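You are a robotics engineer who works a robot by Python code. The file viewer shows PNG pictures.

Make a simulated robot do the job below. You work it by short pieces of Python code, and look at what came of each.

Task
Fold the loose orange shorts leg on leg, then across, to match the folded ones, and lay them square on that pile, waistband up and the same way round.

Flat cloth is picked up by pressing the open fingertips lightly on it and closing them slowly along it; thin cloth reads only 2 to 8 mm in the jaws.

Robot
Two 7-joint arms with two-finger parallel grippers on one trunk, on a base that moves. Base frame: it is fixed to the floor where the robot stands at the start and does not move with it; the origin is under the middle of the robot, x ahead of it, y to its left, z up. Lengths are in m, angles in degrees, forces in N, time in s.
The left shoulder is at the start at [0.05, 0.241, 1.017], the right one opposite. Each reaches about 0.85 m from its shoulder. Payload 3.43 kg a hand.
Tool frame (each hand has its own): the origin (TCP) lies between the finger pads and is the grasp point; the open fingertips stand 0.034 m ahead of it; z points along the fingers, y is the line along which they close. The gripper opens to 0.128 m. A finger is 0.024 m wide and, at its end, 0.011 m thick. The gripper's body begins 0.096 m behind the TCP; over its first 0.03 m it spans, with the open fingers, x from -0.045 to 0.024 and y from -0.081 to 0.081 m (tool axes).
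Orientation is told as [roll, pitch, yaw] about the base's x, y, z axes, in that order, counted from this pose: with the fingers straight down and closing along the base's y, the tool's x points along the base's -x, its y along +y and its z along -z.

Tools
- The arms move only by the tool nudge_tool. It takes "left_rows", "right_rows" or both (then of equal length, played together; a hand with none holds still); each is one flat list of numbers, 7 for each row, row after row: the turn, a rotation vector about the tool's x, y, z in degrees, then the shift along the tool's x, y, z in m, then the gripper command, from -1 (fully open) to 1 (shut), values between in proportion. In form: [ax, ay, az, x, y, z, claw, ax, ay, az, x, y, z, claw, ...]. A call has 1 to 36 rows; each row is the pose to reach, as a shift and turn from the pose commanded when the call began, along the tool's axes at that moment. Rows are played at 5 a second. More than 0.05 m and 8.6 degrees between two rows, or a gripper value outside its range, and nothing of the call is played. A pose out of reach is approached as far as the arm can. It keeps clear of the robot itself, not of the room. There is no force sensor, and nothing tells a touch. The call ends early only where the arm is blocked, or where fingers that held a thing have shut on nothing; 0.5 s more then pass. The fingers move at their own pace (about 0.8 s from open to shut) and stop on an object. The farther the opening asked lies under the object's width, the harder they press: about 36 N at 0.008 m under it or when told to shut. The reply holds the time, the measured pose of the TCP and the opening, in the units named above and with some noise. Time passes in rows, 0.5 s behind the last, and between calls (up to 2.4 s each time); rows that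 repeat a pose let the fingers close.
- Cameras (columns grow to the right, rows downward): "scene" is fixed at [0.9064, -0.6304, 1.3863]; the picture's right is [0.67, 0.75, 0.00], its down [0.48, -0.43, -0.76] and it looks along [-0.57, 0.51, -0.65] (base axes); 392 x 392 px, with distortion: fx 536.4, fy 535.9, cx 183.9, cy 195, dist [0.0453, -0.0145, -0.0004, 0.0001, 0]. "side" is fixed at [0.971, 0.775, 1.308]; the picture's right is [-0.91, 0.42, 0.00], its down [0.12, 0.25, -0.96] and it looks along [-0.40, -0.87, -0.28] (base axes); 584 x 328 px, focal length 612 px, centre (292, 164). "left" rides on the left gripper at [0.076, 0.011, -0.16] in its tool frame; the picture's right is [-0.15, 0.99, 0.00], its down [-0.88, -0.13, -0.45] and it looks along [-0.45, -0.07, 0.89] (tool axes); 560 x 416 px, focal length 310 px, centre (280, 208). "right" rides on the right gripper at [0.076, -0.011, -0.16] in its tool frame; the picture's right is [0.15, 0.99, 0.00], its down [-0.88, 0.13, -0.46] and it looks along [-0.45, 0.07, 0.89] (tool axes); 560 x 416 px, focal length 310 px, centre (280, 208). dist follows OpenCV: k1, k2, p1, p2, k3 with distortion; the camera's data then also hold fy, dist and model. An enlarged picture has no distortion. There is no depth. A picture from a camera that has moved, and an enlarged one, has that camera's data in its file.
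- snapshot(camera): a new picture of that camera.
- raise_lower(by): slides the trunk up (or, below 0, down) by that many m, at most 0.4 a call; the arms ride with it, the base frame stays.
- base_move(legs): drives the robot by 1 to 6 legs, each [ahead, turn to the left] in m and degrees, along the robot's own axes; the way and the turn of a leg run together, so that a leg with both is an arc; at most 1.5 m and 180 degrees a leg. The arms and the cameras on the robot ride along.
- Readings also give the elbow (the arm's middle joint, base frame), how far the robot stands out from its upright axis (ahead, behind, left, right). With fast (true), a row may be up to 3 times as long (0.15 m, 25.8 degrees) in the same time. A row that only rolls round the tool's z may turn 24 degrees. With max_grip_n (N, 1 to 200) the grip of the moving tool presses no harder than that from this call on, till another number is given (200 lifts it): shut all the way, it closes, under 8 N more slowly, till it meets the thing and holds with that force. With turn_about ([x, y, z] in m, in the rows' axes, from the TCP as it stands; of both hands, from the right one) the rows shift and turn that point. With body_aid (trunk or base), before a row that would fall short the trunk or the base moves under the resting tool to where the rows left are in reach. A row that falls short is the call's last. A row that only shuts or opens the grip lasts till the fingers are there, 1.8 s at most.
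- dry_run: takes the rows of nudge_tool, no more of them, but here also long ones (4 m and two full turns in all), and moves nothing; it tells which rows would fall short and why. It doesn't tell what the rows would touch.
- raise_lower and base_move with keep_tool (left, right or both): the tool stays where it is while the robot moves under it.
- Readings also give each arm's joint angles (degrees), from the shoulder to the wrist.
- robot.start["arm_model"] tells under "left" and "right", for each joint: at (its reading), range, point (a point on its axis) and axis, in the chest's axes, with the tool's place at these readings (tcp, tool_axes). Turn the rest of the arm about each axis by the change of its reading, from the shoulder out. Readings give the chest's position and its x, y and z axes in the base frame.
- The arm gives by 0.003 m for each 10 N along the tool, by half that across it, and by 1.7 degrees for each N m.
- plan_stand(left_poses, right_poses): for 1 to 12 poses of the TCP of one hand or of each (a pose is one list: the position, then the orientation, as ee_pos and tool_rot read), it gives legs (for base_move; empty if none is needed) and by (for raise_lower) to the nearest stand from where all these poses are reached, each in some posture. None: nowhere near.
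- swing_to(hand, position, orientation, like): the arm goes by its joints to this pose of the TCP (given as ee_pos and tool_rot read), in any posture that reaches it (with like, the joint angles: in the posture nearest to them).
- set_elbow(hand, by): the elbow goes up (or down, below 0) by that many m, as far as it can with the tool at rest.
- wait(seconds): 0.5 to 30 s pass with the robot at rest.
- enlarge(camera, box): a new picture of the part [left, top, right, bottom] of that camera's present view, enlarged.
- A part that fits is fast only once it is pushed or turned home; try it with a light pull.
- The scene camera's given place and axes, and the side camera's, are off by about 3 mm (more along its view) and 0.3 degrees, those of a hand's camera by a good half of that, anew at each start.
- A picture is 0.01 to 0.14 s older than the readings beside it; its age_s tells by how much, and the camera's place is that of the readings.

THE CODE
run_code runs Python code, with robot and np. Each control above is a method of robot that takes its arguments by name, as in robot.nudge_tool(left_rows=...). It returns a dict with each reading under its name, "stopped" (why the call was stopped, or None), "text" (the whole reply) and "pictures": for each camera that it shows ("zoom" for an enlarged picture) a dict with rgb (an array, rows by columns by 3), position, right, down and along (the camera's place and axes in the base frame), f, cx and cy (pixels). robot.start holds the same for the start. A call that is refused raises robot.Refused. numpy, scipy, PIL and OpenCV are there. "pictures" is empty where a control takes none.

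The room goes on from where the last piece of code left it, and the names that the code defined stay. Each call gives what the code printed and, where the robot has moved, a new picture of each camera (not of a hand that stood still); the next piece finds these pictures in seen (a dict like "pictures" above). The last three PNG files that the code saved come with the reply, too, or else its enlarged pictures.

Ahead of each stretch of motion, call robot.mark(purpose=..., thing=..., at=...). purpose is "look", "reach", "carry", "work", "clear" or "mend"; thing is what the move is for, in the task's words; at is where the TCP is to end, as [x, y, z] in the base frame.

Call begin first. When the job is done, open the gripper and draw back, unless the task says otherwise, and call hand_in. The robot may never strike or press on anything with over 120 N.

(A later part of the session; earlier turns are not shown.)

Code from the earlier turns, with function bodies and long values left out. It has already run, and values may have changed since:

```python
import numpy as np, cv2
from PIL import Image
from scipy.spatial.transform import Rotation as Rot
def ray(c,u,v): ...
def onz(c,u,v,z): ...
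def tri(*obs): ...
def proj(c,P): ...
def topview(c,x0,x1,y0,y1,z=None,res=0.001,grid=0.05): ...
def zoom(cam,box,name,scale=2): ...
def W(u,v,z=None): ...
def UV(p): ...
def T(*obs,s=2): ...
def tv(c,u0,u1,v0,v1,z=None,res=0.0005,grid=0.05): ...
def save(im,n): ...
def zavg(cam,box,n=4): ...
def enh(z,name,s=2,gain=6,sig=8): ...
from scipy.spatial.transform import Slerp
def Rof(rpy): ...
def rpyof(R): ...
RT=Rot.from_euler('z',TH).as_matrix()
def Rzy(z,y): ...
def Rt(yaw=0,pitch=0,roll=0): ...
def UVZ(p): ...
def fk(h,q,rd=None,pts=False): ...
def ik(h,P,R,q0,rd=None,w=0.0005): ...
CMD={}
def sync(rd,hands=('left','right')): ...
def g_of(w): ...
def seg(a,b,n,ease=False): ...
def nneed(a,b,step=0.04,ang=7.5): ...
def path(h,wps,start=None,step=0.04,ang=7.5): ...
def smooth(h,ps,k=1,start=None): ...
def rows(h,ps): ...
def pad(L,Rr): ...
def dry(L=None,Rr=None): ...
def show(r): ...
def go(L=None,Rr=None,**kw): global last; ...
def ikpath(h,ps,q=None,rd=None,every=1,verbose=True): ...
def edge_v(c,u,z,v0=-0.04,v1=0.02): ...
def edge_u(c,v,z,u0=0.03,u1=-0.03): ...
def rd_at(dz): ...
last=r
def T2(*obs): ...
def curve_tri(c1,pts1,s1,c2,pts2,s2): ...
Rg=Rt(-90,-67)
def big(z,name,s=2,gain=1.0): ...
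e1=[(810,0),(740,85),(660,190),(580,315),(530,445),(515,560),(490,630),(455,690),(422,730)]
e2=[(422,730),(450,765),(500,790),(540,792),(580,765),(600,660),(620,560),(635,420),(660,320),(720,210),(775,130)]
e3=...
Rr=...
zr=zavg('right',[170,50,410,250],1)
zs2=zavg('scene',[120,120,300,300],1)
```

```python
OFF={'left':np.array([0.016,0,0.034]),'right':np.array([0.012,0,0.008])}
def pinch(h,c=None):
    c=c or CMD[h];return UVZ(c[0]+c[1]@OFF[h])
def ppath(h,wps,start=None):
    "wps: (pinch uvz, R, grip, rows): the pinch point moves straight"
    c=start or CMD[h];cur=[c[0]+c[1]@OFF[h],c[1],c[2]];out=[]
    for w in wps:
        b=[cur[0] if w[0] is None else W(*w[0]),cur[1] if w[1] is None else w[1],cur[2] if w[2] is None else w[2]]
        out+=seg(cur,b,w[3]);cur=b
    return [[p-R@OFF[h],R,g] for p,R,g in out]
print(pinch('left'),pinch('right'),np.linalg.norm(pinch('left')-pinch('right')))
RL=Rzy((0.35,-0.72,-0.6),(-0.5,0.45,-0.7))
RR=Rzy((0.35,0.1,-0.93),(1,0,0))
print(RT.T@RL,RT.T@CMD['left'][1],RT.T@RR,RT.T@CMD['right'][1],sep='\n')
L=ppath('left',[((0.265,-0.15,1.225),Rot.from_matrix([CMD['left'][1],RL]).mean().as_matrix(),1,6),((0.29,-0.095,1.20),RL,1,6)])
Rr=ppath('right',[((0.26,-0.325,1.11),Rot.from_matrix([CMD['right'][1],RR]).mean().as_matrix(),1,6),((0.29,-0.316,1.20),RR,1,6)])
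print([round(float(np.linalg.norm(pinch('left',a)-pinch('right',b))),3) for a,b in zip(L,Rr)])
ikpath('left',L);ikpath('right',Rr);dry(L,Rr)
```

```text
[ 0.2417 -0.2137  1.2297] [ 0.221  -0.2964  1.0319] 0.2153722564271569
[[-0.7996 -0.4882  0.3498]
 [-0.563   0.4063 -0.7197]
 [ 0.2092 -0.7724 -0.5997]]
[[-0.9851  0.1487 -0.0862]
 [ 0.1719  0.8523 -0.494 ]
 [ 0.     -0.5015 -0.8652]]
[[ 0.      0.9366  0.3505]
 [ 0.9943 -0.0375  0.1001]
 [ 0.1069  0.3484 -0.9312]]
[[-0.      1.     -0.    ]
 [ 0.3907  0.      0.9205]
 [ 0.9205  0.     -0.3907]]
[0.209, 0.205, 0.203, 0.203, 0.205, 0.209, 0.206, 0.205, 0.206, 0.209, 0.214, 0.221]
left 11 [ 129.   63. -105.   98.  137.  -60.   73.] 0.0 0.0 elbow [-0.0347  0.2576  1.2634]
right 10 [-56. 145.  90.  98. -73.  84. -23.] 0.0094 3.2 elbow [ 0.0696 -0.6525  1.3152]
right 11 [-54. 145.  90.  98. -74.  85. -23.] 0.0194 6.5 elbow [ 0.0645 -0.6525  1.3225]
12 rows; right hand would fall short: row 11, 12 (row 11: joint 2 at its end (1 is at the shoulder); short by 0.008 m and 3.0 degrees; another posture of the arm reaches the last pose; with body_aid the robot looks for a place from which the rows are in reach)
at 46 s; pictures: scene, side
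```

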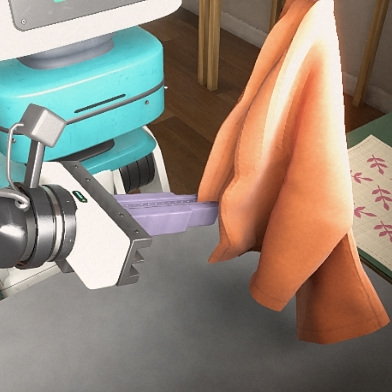

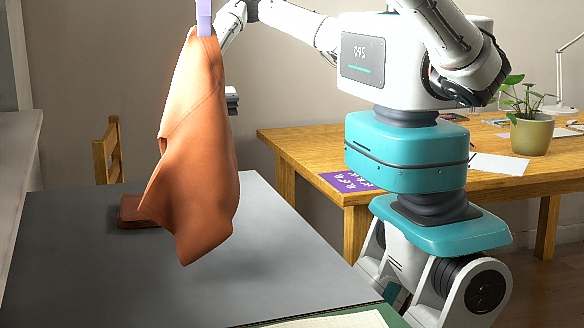

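```python
def RRof(z):
    z=np.array(z,float);return Rzy(z,np.cross(z,[0,1,0]))
def mid(a,b,t=0.5): return Slerp([0,1],Rot.from_matrix([a,b]))(t).as_matrix()
RL=Rzy((0.35,-0.72,-0.6),(-0.5,0.45,-0.7))
RRa=RRof((0.45,0.55,-0.7))
LA=ppath('left',[((0.265,-0.15,1.225),mid(CMD['left'][1],RL),1,6),((0.28,-0.095,1.19),RL,1,6)])
RA=ppath('right',[((0.26,-0.325,1.11),mid(CMD['right'][1],RRa),1,6),((0.28,-0.316,1.19),RRa,1,6)])
ql=ikpath('left',LA);qr=ikpath('right',RA)
RLb=Rzy((0.55,-0.68,-0.48),(-0.4,0.3,-0.85));RRb=RRof((0.75,0.52,-0.4))
RLc=Rzy((0.15,-0.7,-0.7),(0,0.7,-0.7));RRc=RRof((0.4,0.35,-0.85))
LB=ppath('left',[((0.48,-0.095,1.16),RLb,1,6),((0.085,-0.095,0.80),RLc,1,14)],start=LA[-1])
RB=ppath('right',[((0.48,-0.316,1.16),RRb,1,6),((0.085,-0.316,0.81),RRc,1,14)],start=RA[-1])
ikpath('left',LB,ql);ikpath('right',RB,qr)
dry(LA+LB,RA+RB)
```

```text
left 11 [ 129.   65. -106.  102.  136.  -59.   74.] 0.0 0.0 elbow [-0.0426  0.2633  1.257 ]
right 11 [-20. 145.  38. 111. -33.  32. -60.] 0.0 0.0 elbow [-0.0457 -0.6599  1.4068]
left 19 [  85.   81. -126.  129.  107.  -23.   22.] 0.0 0.0 elbow [-0.0999  0.2937  1.15  ]
right 16 [ -64.  145.   38.  142. -159.   45.   42.] 0.0063 1.5 elbow [ 0.0907 -0.6587  1.2675]
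right 17 [ -64.  145.   34.  142. -160.   40.   44.] 0.0165 4.7 elbow [ 0.0904 -0.6596  1.2665]
right 18 [ -64.  145.   30.  142. -162.   35.   45.] 0.029 7.8 elbow [ 0.0902 -0.6606  1.2655]
right 19 [ -64.  145.   26.  142. -162.   31.   46.] 0.0437 10.5 elbow [ 0.0899 -0.6615  1.2648]
32 rows; right hand would fall short: row 30, 31, 32 (row 30: joint 1, 2, 4 at its end (1 is at the shoulder); short by 0.034 m and 2.0 degrees; the last pose is in reach with the trunk moved by 0.05 m; with body_aid the robot looks for a place from which the rows are in reach)
at 46 s; pictures: scene, side
```

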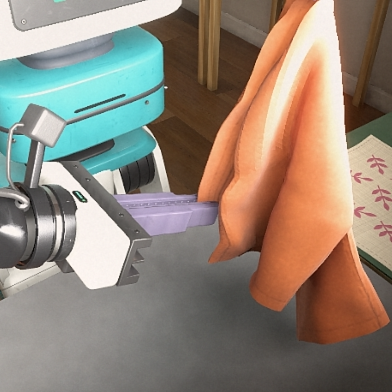

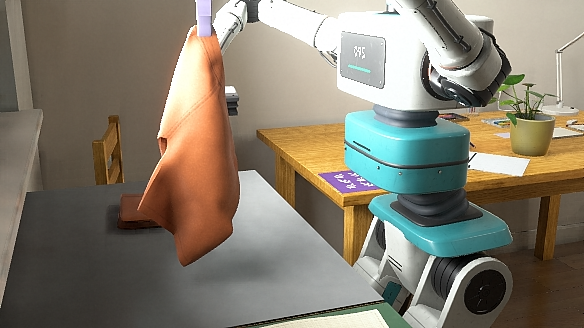

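```python
robot.mark(purpose='work',thing='loose orange shorts: spread by the waistband',at=list(RA[-1][0]))
r=go(smooth('left',LA),smooth('right',RA))
zs1=zoom('side',[100,20,330,280],'a.png',2.5)
```

```text
t 49.0 stopped None chest z 1.1667
left uvz [ 0.2809 -0.062   1.2078] rot [-52.2, 12.1, 28.8] w 0.003 q [129.5, 64.9, -105.7, 101.3, 136.0, -59.6, 73.8] elb [-0.0422  0.263   1.257 ] err [-0.0001 -0.0005  0.0008]
right uvz [ 0.2799 -0.3301  1.1915] rot [37.4, 27.7, -76.4] w 0.0037 q [-18.6, 146.9, 35.9, 110.7, -27.4, 31.8, -64.6] elb [-0.051  -0.6521  1.414 ] err [-0.0001  0.0003  0.0015]
at 49 s; pictures: scene, right, left, side, a.png
```

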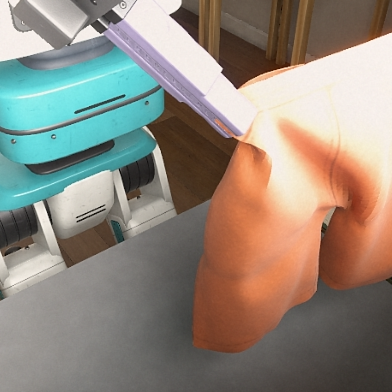

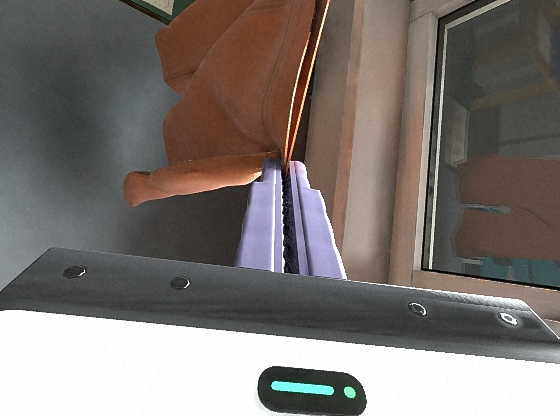

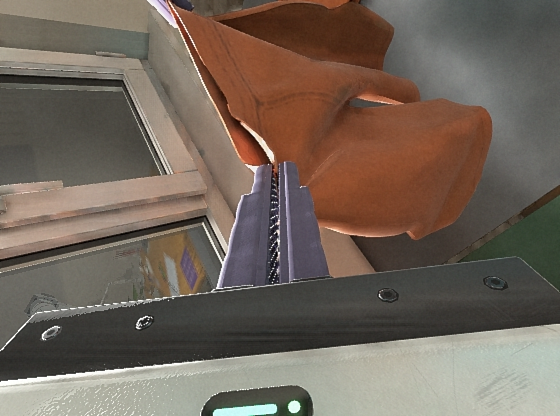

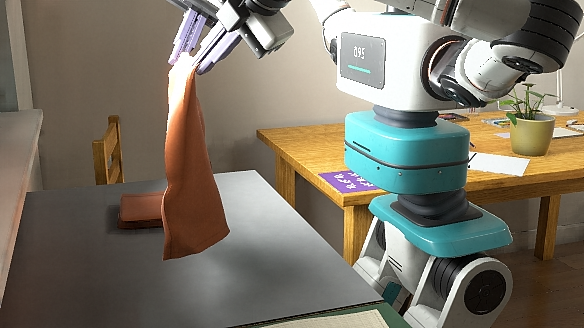

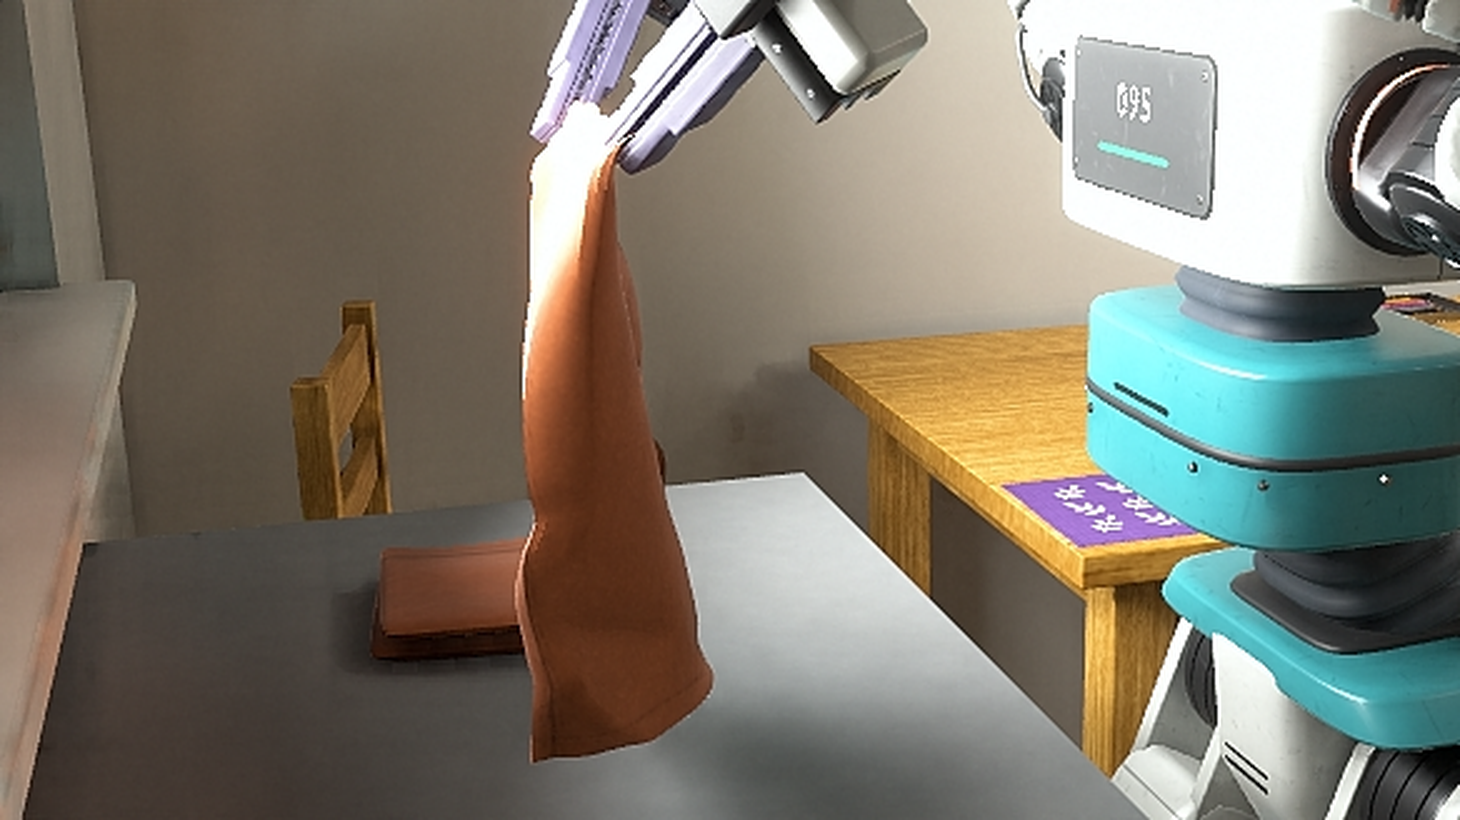

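```python
zl=zavg('left',[160,0,510,250],1);big(zl,'a.png',2,1.3)
zr=zavg('right',[100,0,350,220],1);big(zr,'b.png',2,1.3)
zs2=zavg('scene',[170,40,392,370],1);big(zs2,'c.png',2.5,0.9)
```

```text
at 53 s; pictures: a.png, b.png, c.png
```

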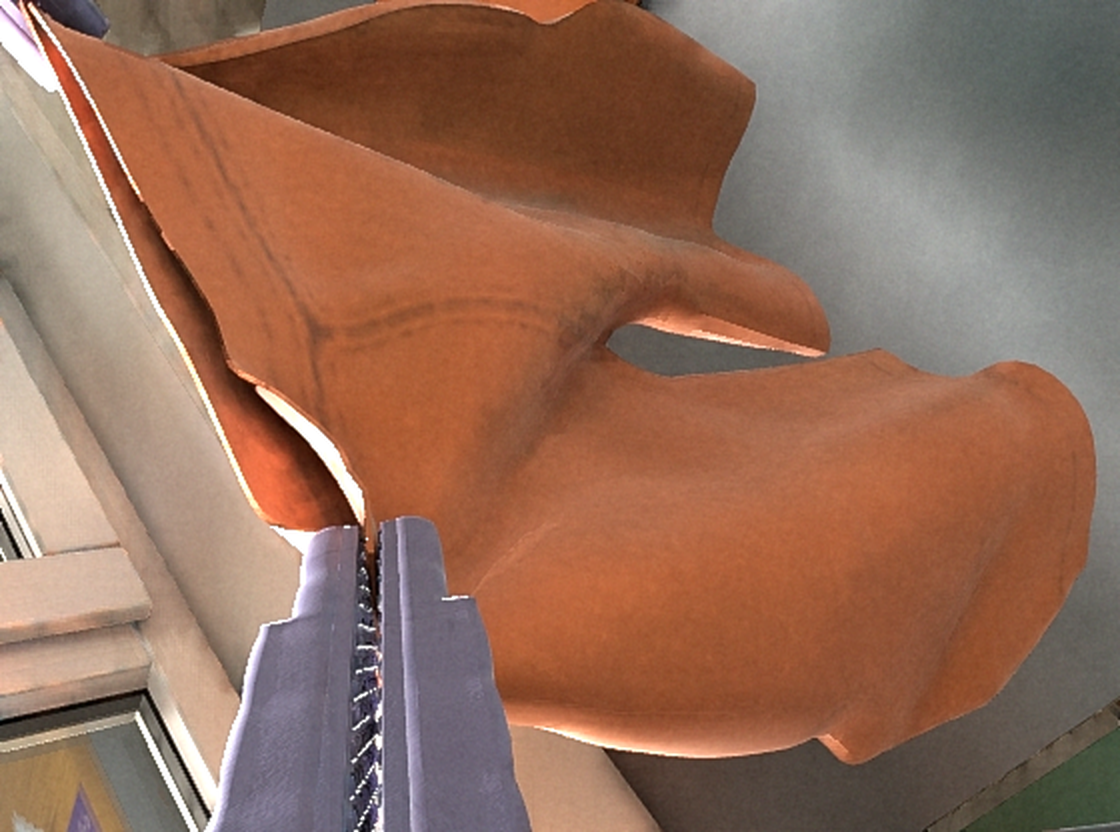

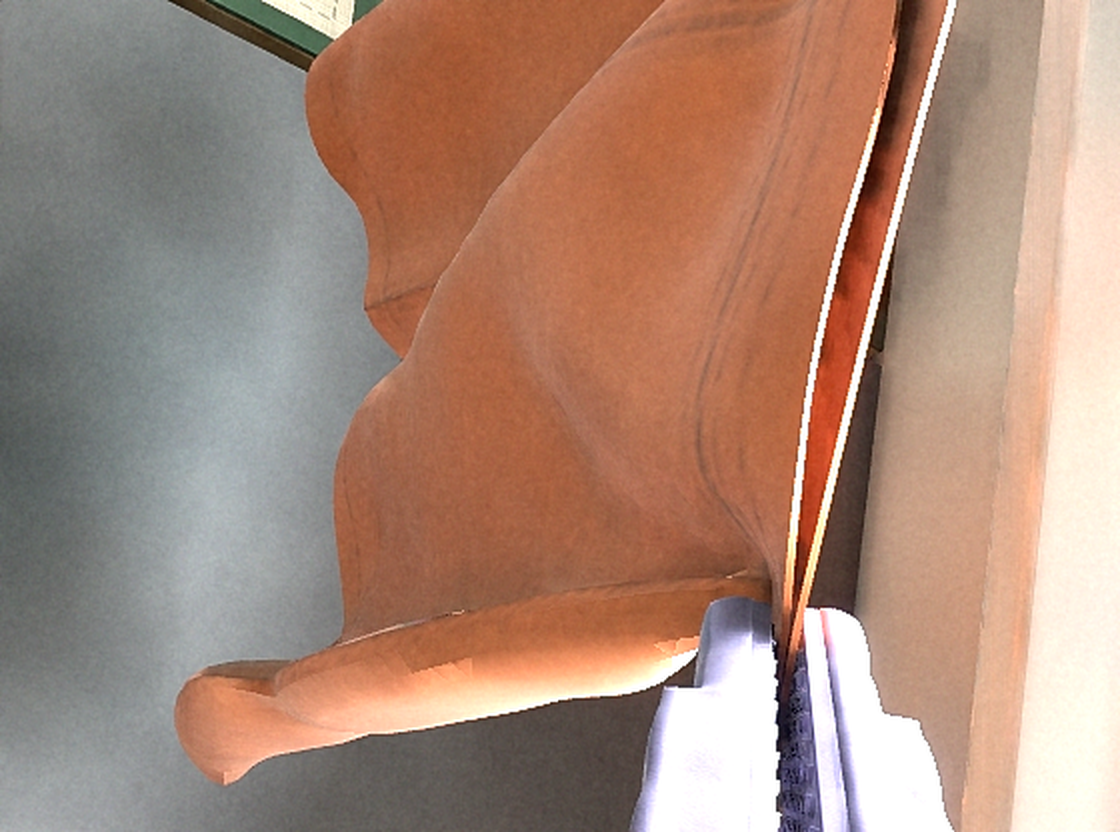

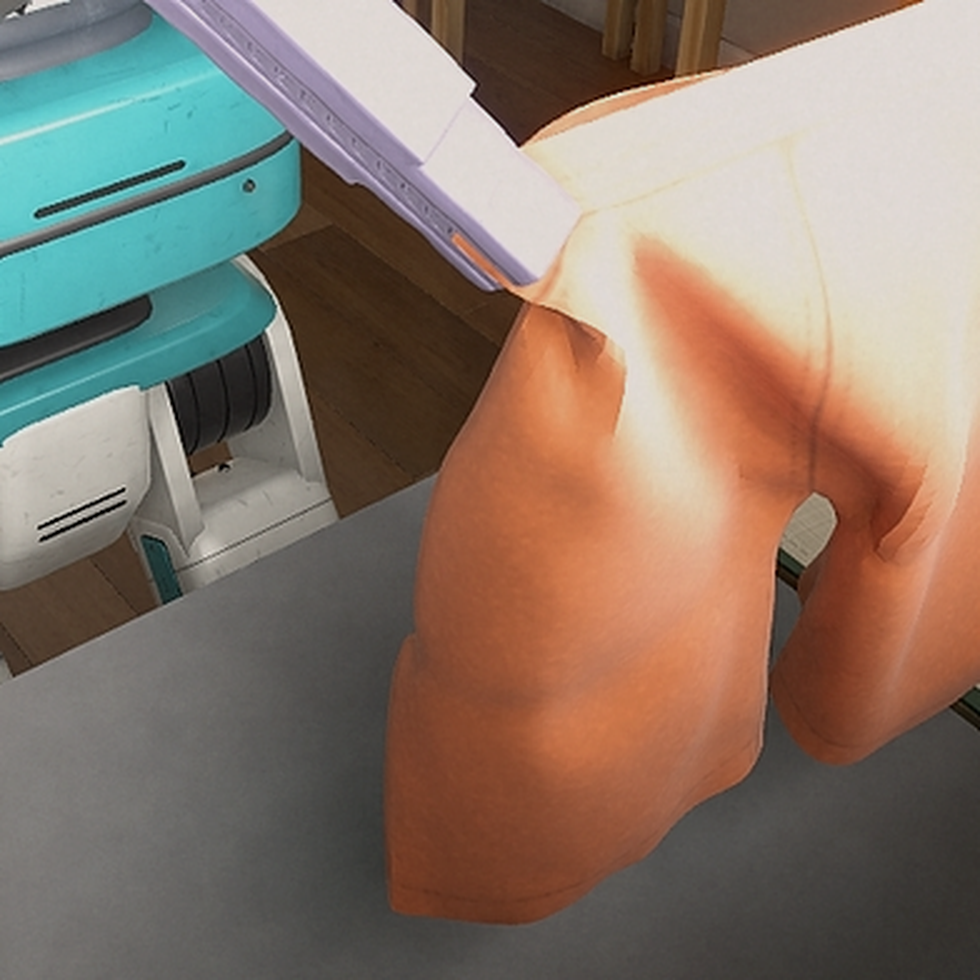

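```python
print('R outer',T2((zr,225,780,2),(zs2,395,912,2.5)))
print('R inner',T2((zl,828,350,2),(zs2,755,770,2.5)))
print('L outer',T2((zl,855,762,2),(zs1,533,762,2.5)))
print('L near bulge',T2((zl,1060,385,2),(zs1,712,680,2.5),(zr,310,80,2)))
print('L inseam',T2((zl,878,350,2),(zr,368,305,2)))
print('crotch',T2((zl,612,335,2),(zs2,820,492,2.5)))
print('near centre junction',T2((zl,318,330,2),(zr,815,15,2)))
print('near edge centre',T2((zl,228,360,2),(zr,893,30,2)))
for p in [(790,140),(812,480)]:
    o,d=ray(zs2,p[0]/2.5,p[1]/2.5);print([UVZ(o+d*t) for t in (0.38,0.42,0.46,0.5)])
hemR=[(395,912),(450,920),(520,922),(580,900),(640,860),(690,810),(755,770)]
curve_tri(zl,[(610,3),(690,45),(755,88),(735,150),(715,230),(800,280)],2,zs2,hemR,2.5)
```

```text
R outer (array([ 0.2727, -0.3299,  0.8681]), [0.0025, 0.0025])
R inner (array([ 0.3095, -0.1792,  0.8781]), [0.0015, 0.0015])
L outer (array([ 0.3825, -0.023 ,  0.9168]), [0.0238, 0.0238])
L near bulge (array([ 0.2568, -0.0852,  0.9077]), [0.0038, 0.0037, 0.0046])
L inseam (array([ 0.2878, -0.1499,  0.9044]), [0.001, 0.001])
crotch (array([ 0.3053, -0.1801,  1.0246]), [0.0009, 0.0009])
near centre junction (array([ 0.2978, -0.1743,  1.1538]), [0.0009, 0.0009])
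near edge centre (array([ 0.309 , -0.1808,  1.1714]), [0.0049, 0.0049])
[array([ 0.3423, -0.28  ,  1.2082]), array([ 0.3208, -0.252 ,  1.1895]), array([ 0.2993, -0.2239,  1.1708]), array([ 0.2778, -0.1959,  1.152 ])]
[array([ 0.3831, -0.3013,  1.1463]), array([ 0.3658, -0.2755,  1.121 ]), array([ 0.3486, -0.2497,  1.0958]), array([ 0.3314, -0.2239,  1.0705])]
(610, 3) [ 0.2716 -0.3522  0.9001] [0.0177, 0.0177] 395 912
(690, 45) [ 0.2636 -0.3339  0.8651] [0.0069, 0.0069] 395 912
(755, 88) [ 0.2612 -0.3132  0.8366] [0.0, 0.0] 417 915
(735, 150) [ 0.2842 -0.2972  0.8466] [0.0001, 0.0001] 486 921
(715, 230) [ 0.3091 -0.2671  0.8696] [0.0, 0.0] 592 892
(800, 280) [ 0.3023 -0.218   0.8626] [0.0001, 0.0001] 671 829
at 53 s; pictures: none, as the robot has not moved
```

```python
def feas(h,ps,rd,q=None):
    q=q if q is not None else last[h+'_joint angles'];worst=0;wi=-1
    for i,(p,R,g) in enumerate(ps):
        q,e,a=ik(h,p,R,q,rd,w=0.0002)
        if e+a*0.003>worst: worst=e+a*0.003;wi=i
    return round(worst,4),wi,np.round(q)
RLb=Rzy((0.55,-0.68,-0.48),(-0.4,0.3,-0.85))
RLc=Rzy((0.12,-0.72,-0.68),(0,0.7,-0.7))
for dz in (-0.08,-0.11,-0.14):
  for zb,zc in [((0.8,0.42,-0.42),(0.35,0.3,-0.89)),((0.85,0.35,-0.38),(0.3,0.2,-0.93))]:
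    rd=rd_at(dz);RRb=RRof(zb);RRc=RRof(zc)
    RB=ppath('right',[((0.46,-0.32,1.15),RRb,1,6),((0.38,-0.32,1.095),mid(RRb,RRc,0.1),1,3),((0.10,-0.32,0.812),RRc,1,8)])
    LB=ppath('left',[((0.46,-0.091,1.15),RLb,1,6),((0.38,-0.091,1.095),RLb,1,3),((0.10,-0.091,0.80),RLc,1,8)])
    print(dz,zb,feas('right',RB[5:],rd),feas('left',LB[5:],rd))
```

```text
-0.08 (0.8, 0.42, -0.42) (np.float64(0.0376), 11, array([ -64.,  145.,   50.,  142., -120.,   47.,   23.])) (np.float64(0.0), 0, array([  99.,   87., -123.,  132.,  116.,  -38.,   24.]))
-0.08 (0.85, 0.35, -0.38) (np.float64(0.0298), 11, array([ -64.,  145.,   54.,  142., -112.,   52.,   20.])) (np.float64(0.0), 0, array([  99.,   87., -123.,  132.,  116.,  -38.,   24.]))
-0.11 (0.8, 0.42, -0.42) (np.float64(0.0402), 11, array([ -64.,  145.,   59.,  142., -110.,   54.,   19.])) (np.float64(0.0), 0, array([ 104.,   89., -121.,  134.,  117.,  -43.,   28.]))
-0.11 (0.85, 0.35, -0.38) (np.float64(0.0243), 11, array([ -64.,  145.,   62.,  142., -104.,   58.,   18.])) (np.float64(0.0), 0, array([ 104.,   89., -121.,  134.,  117.,  -43.,   28.]))
-0.14 (0.8, 0.42, -0.42) (np.float64(0.0408), 11, array([-56., 145.,  60., 142., -99.,  52.,  15.])) (np.float64(0.0), 0, array([ 109.,   90., -119.,  135.,  118.,  -48.,   32.]))
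-0.14 (0.85, 0.35, -0.38) (np.float64(0.0211), 11, array([-64., 145.,  70., 142., -98.,  65.,  17.])) (np.float64(0.0), 0, array([ 109.,   90., -119.,  135.,  118.,  -48.,   32.]))
at 53 s; pictures: none, as the robot has not moved
```

```python
def layR(start=None,v=-0.32):
    return ppath('right',[((0.46,v,1.15),RRof((0.82,0.42,-0.4)),1,6),((0.38,v,1.095),RRof((0.66,0.38,-0.65)),1,3),((0.24,v,0.955),RRof((0.32,0.3,-0.9)),1,5),((0.10,v,0.812),RRof((0.15,0.28,-0.95)),1,5)],start=start)
def layL(start=None,v=-0.091):
    return ppath('left',[((0.46,v,1.15),RLb,1,6),((0.38,v,1.095),mid(RLb,RLc,0.25),1,3),((0.24,v,0.95),mid(RLb,RLc,0.65),1,5),((0.10,v,0.80),RLc,1,5)],start=start)
for dz in (0,-0.05,-0.08,-0.11):
    rd=rd_at(dz);print(dz,feas('right',layR()[5:],rd),feas('left',layL()[5:],rd))
dry(layL(),layR())
```

```text
0 (np.float64(0.0491), 13, array([ -64.,  145.,   33.,  138., -129.,   29.,   25.])) (np.float64(0.0), 0, array([  82.,   80., -121.,  124.,  118.,  -26.,   11.]))
-0.05 (np.float64(0.0145), 13, array([ -64.,  145.,   44.,  140., -117.,   40.,   21.])) (np.float64(0.0), 0, array([  91.,   85., -121.,  129.,  115.,  -34.,   20.]))
-0.08 (np.float64(0.0001), 0, array([ -64.,  144.,   52.,  141., -109.,   47.,   18.])) (np.float64(0.0), 0, array([  96.,   87., -120.,  132.,  115.,  -39.,   24.]))
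-0.11 (np.float64(0.0003), 13, array([ -61.,  142.,   57.,  142., -100.,   50.,   13.])) (np.float64(0.0), 0, array([ 101.,   89., -118.,  134.,  117.,  -43.,   28.]))
19 rows; right hand would fall short: row 18, 19 (row 18: joint 1, 2 at its end (1 is at the shoulder); short by 0.03 m and 2.0 degrees; another posture of the arm reaches the last pose; with body_aid the robot looks for a place from which the rows are in reach)
at 54 s; pictures: scene, side
```

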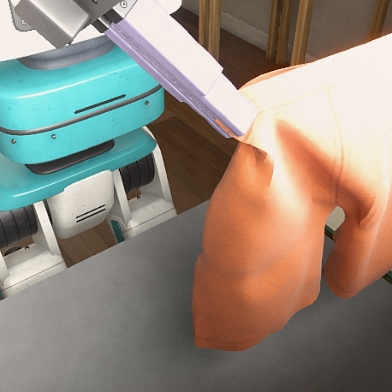

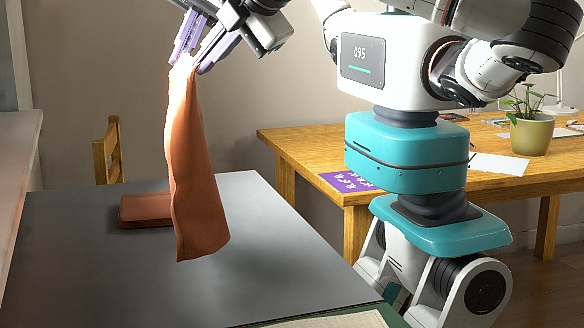

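```python
LL=layL();RR_=layR()
robot.mark(purpose='work',thing='loose orange shorts: lay them out flat',at=list(RR_[-1][0]))
r=go(LL[:9],RR_[:9])
zs1=zoom('side',[40,60,280,290],'a.png',2.5)
```

```text
t 56.4 stopped None chest z 1.1663
left uvz [ 0.3789 -0.0592  1.1124] rot [-58.2, 2.9, 27.0] w 0.003 q [109.6, 59.4, -104.3, 91.4, 135.7, -43.5, 50.0] elb [0.0058 0.247  1.22  ] err [ 0.0006 -0.0016  0.0002]
right uvz [ 0.3784 -0.3338  1.0981] rot [48.0, 15.7, -79.4] w 0.0037 q [-48.2, 144.3, 52.9, 108.2, -100.9, 32.4, -15.3] elb [ 0.0523 -0.6592  1.331 ] err [0.0005 0.0003 0.0011]
at 57 s; pictures: scene, right, left, side, a.png
```

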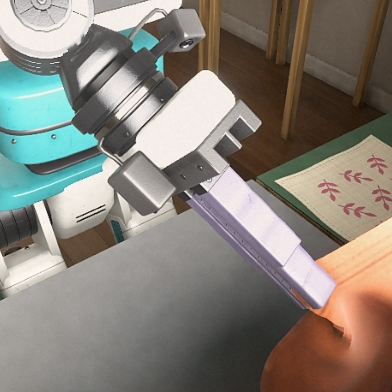

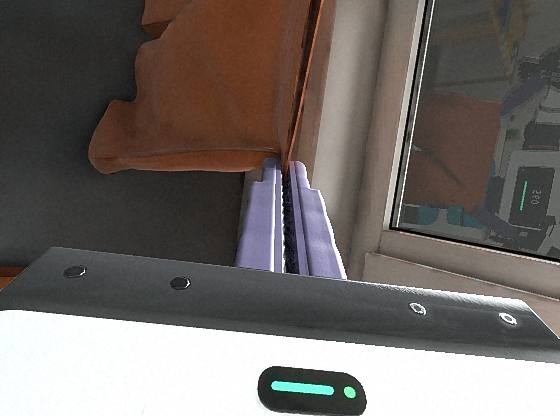

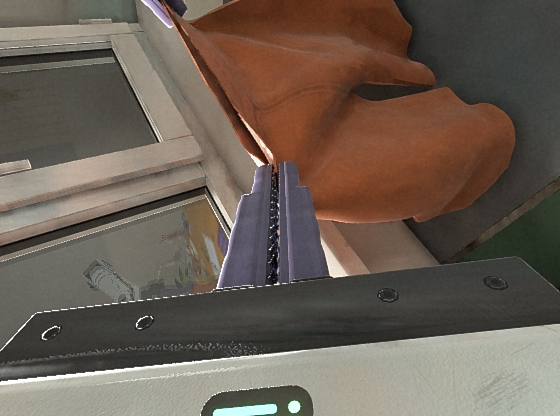

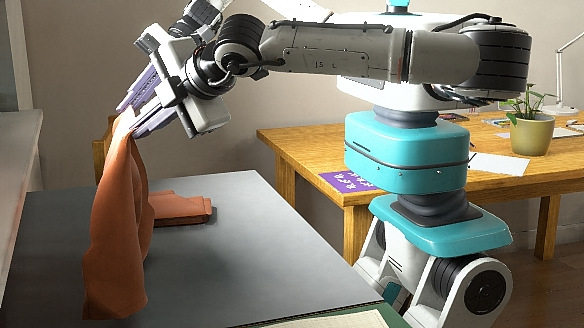

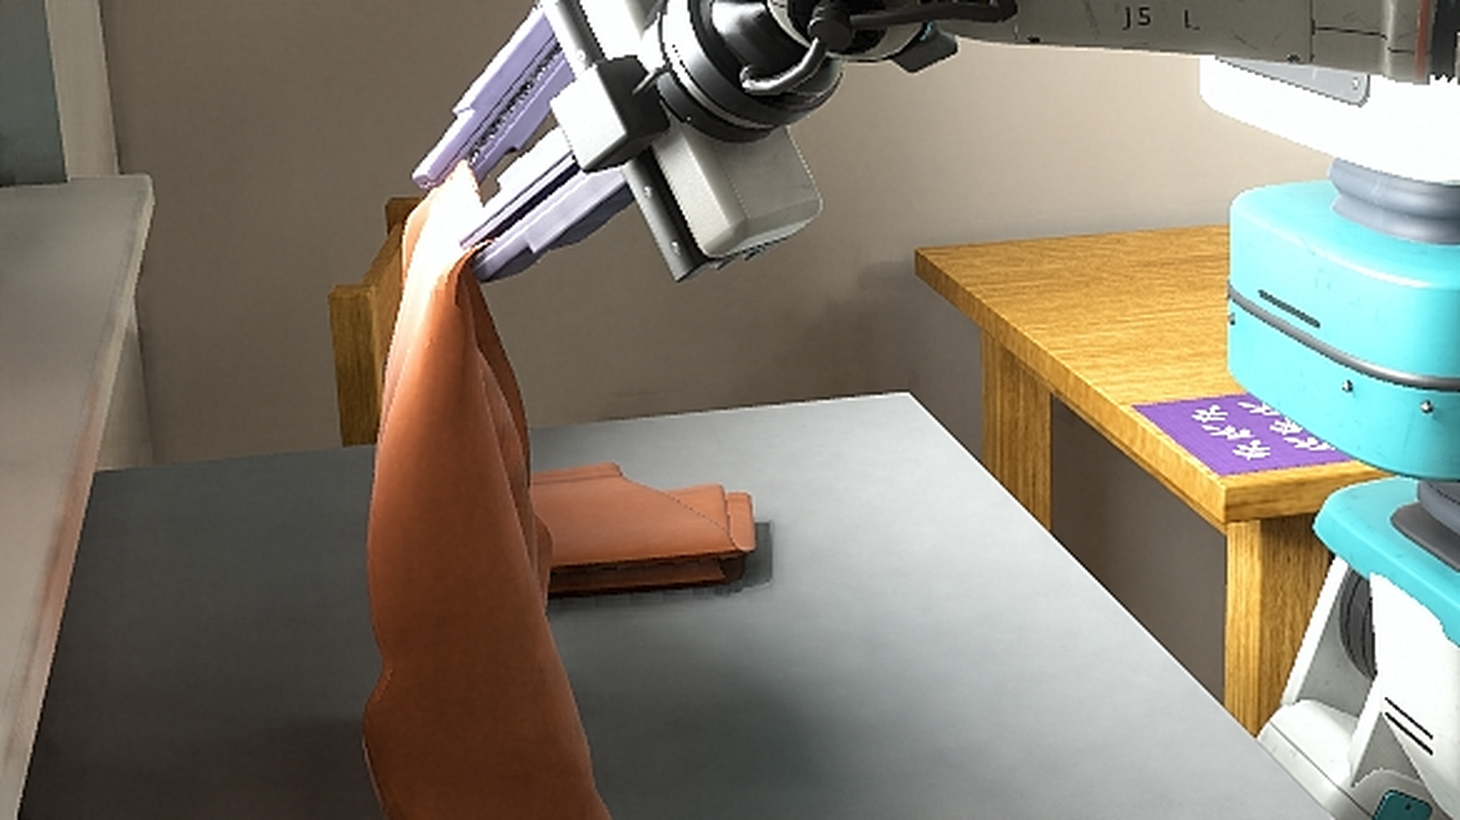

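```python
r=robot.raise_lower(by=-0.11,keep_tool='both');last=r;show(r)
def lay2(ue):
    Rr=ppath('right',[((0.30,-0.32,1.035),RRof((0.48,0.36,-0.8)),1,3),((0.19,-0.32,0.92),RRof((0.24,0.3,-0.92)),1,4),((0.105,-0.32,0.83),RRof((0.12,0.26,-0.96)),1,3),((ue,-0.32,0.812),RRof((0.03,0.24,-0.97)),1,2)])
    L=ppath('left',[((0.30,-0.091,1.035),mid(RLb,RLc,0.45),1,3),((0.19,-0.091,0.915),mid(RLb,RLc,0.8),1,4),((0.105,-0.091,0.82),RLc,1,3),((ue,-0.091,0.80),Rzy((0.03,-0.72,-0.68),(0,0.7,-0.7)),1,2)])
    return L,Rr
for ue in (0.07,0.05): dry(*lay2(ue))
```

```text
t 61.3 stopped None chest z 1.0575
left uvz [ 0.3791 -0.0592  1.113 ] rot [-58.1, 2.6, 26.9] w 0.003 q [120.4, 54.3, -101.7, 82.8, 137.3, -55.3, 56.7] elb [0.0115 0.2315 1.153 ] err [ 0.0008 -0.0017  0.0008]
right uvz [ 0.378  -0.3336  1.0982] rot [47.9, 15.7, -79.4] w 0.0037 q [-41.5, 144.7, 61.3, 98.8, -77.7, 43.6, -34.9] elb [ 0.0309 -0.6564  1.248 ] err [0.0001 0.0005 0.0012]
12 rows; every row is in reach
12 rows; right hand would fall short: row 12 (row 12: joint 2, 4 at its end (1 is at the shoulder); short by 0.011 m and 1.0 degrees; the last pose is in reach with the trunk moved by 0.05 m; with body_aid the robot looks for a place from which the rows are in reach)
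at 62 s; pictures: scene, side
```

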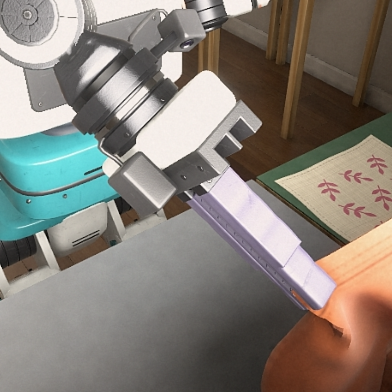

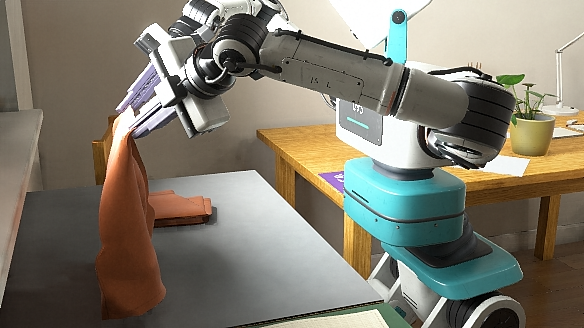

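```python
L,Rr=lay2(0.07)
for k,d in ((-1,0.008),(-2,0.004)): Rr[k][0]=Rr[k][0]+[0,0,d]
robot.mark(purpose='work',thing='loose orange shorts: lay them out flat',at=list(Rr[-1][0]))
r=go(L,Rr)
zs1=zoom('side',[60,190,360,328],'a.png',2.5)
```

```text
t 64.5 stopped None chest z 1.0578
left uvz [ 0.0852 -0.0655  0.8251] rot [-46.7, -1.0, -4.8] w 0.003 q [101.6, 90.2, -118.2, 134.5, 119.6, -48.6, 26.0] elb [-0.1426  0.2995  1.052 ] err [0.0003 0.0004 0.0014]
right uvz [ 0.0698 -0.3337  0.8256] rot [2.0, 14.1, -95.6] w 0.004 q [-52.8, 146.6, 53.0, 141.7, -84.9, 44.3, 8.7] elb [ 0.0693 -0.6483  1.21  ] err [-0.0001 -0.0001  0.0007]
at 65 s; pictures: scene, right, left, side, a.png
```

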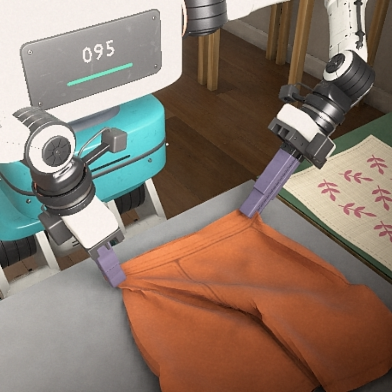

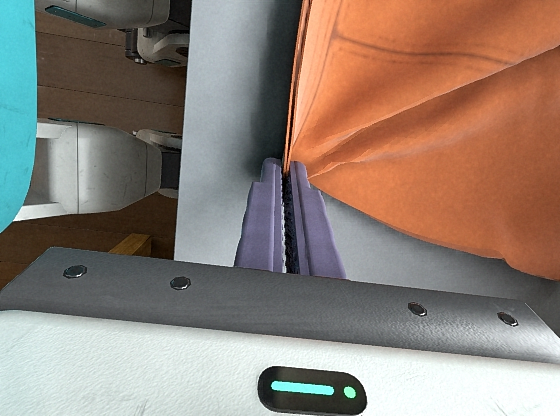

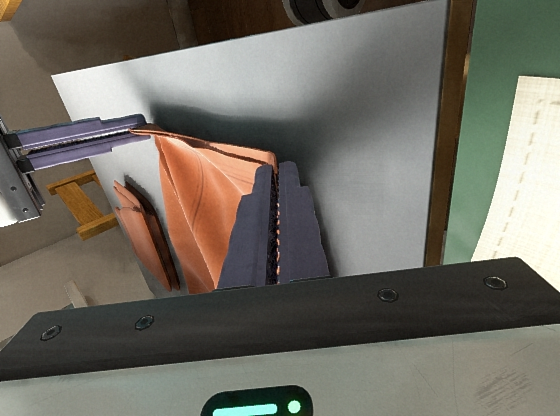

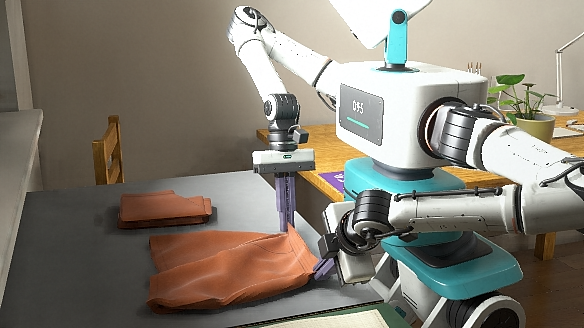

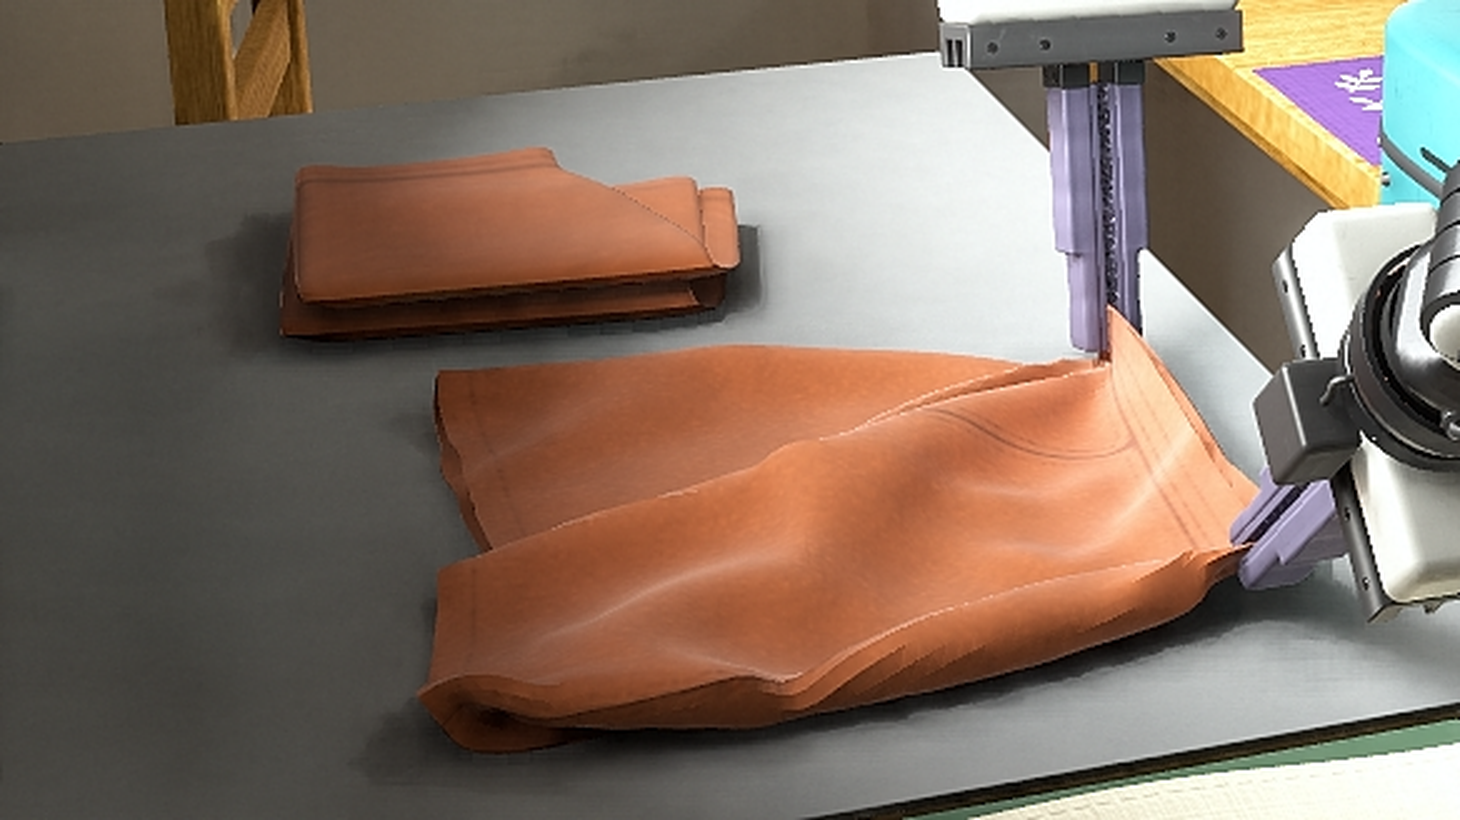

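```python
robot.mark(purpose='clear',thing='loose orange shorts',at=list(W(0.22,-0.16,1.03)))
cl=CMD['left'];cr=CMD['right']
pl=UVZ(cl[0]-cl[1][:,2]*0.05)
L=path('left',[(None,None,g_of(0.028),2),(tuple(pl),None,None,2),((0.12,-0.06,0.95),mid(cl[1],Rt(0),0.5),g_of(0.08),4),((0.21,-0.17,1.03),Rt(0),-1,4)])
Rr=path('right',[(None,None,g_of(0.028),2),((0.07,-0.35,0.88),None,None,2),((0.09,-0.44,0.94),Rt(-75,-12),g_of(0.06),4),((0.11,-0.53,0.97),Rt(-55,-8),g_of(0.06),4)])
dry(L,Rr);r=go(L,Rr)
P5=r['pictures']
zl=zavg('left',[60,0,520,340],2);big(zl,'a.png',2)
save(tv(P5['left'],0,0.5,-0.55,0.08,z=0.787,res=0.0006),'b.png')
```

```text
12 rows; every row is in reach
t 67.9 stopped None chest z 1.0577
left uvz [ 0.2094 -0.1695  1.0308] rot [0.2, 0.2, -6.2] w 0.128 q [126.4, 23.5, -98.8, 92.1, 123.5, -95.5, 66.8] elb [0.0782 0.0969 1.229 ] err [-0.0005  0.0006  0.0008]
right uvz [ 0.1095 -0.5298  0.9708] rot [0.2, 8.0, -61.3] w 0.0601 q [-37.5, 109.7, 61.8, 123.8, -56.6, 96.5, -71.8] elb [-0.0686 -0.7787  1.148 ] err [-0.0005  0.0003  0.0008]
Traceback (most recent call last):
  File "code36", line 10, in <module>
    save(tv(P5['left'],0,0.5,-0.55,0.08,z=0.787,res=0.0006),'b.png')
            ~~^^^^^^^^
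KeyError: 'left'
at 68 s; pictures: scene, right, left, side, a.png
```

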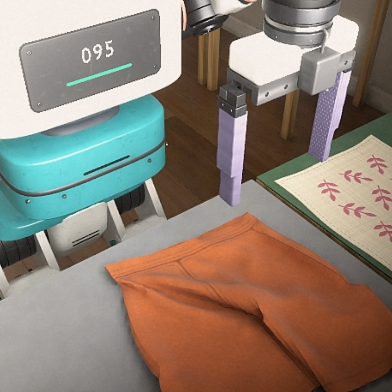

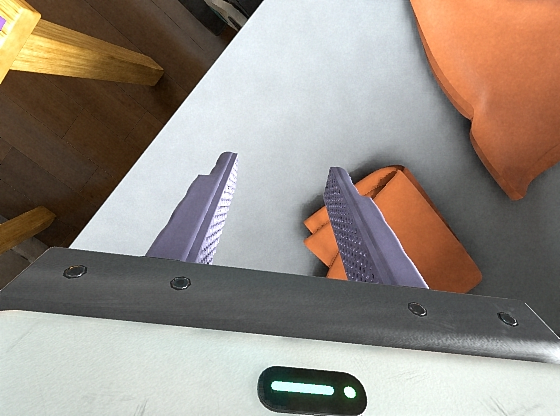

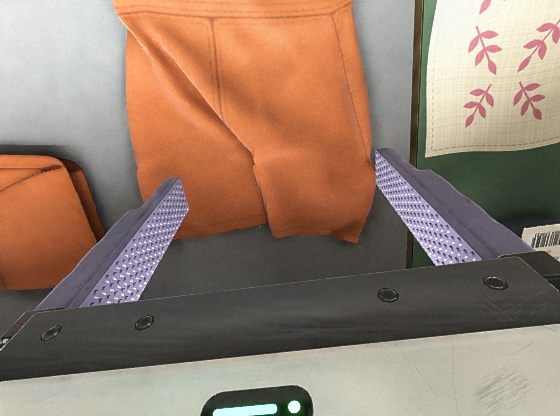

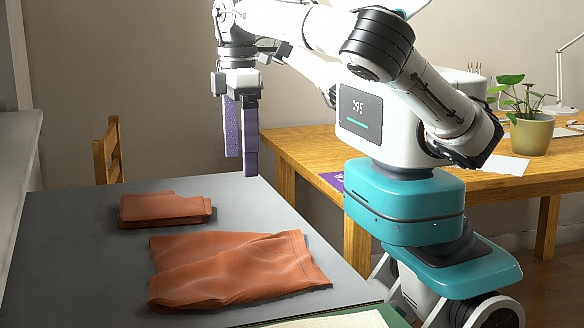

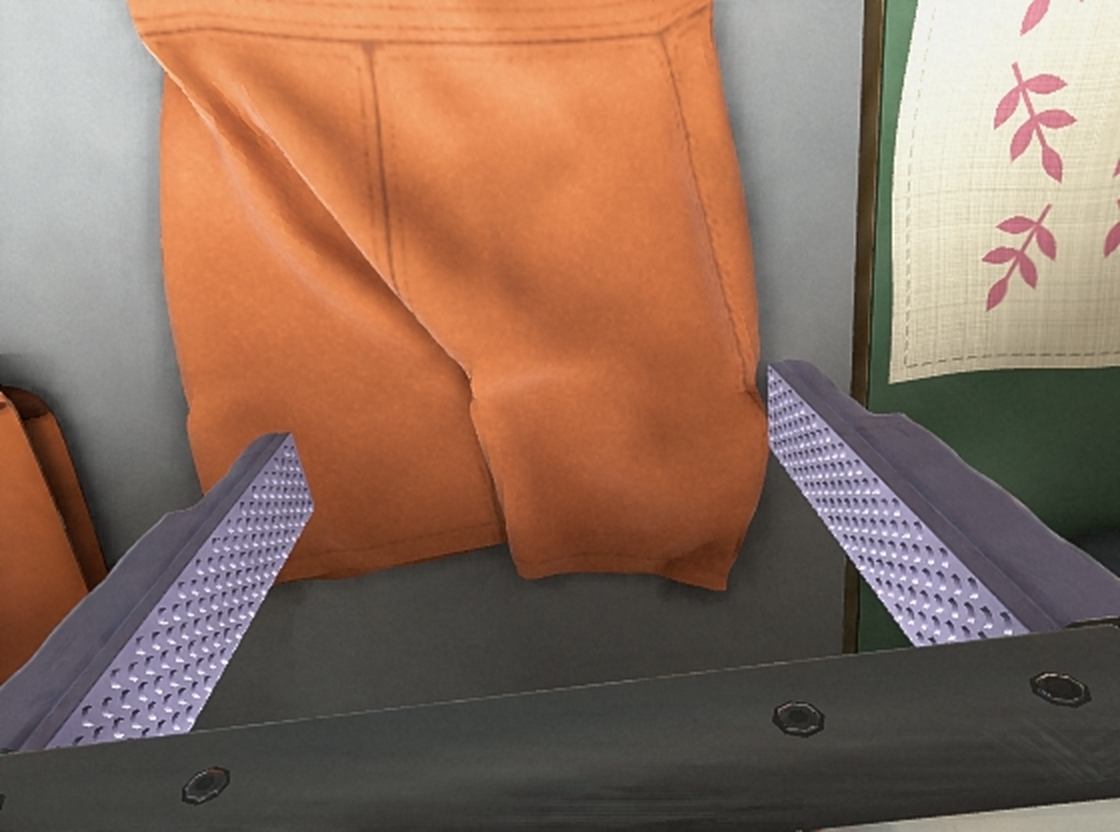

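```python
P5=dict(seen)
save(tv(P5['left'],0,0.5,-0.55,0.08,z=0.787,res=0.0006),'a.png')
save(tv(P5['scene'],0,0.5,-0.55,0.08,z=0.787,res=0.0006),'b.png')
zs1=zavg('side',[135,220,340,320],2);big(zs1,'c.png',2.5,1.2)
```

```text
at 68 s; pictures: a.png, b.png, c.png
```

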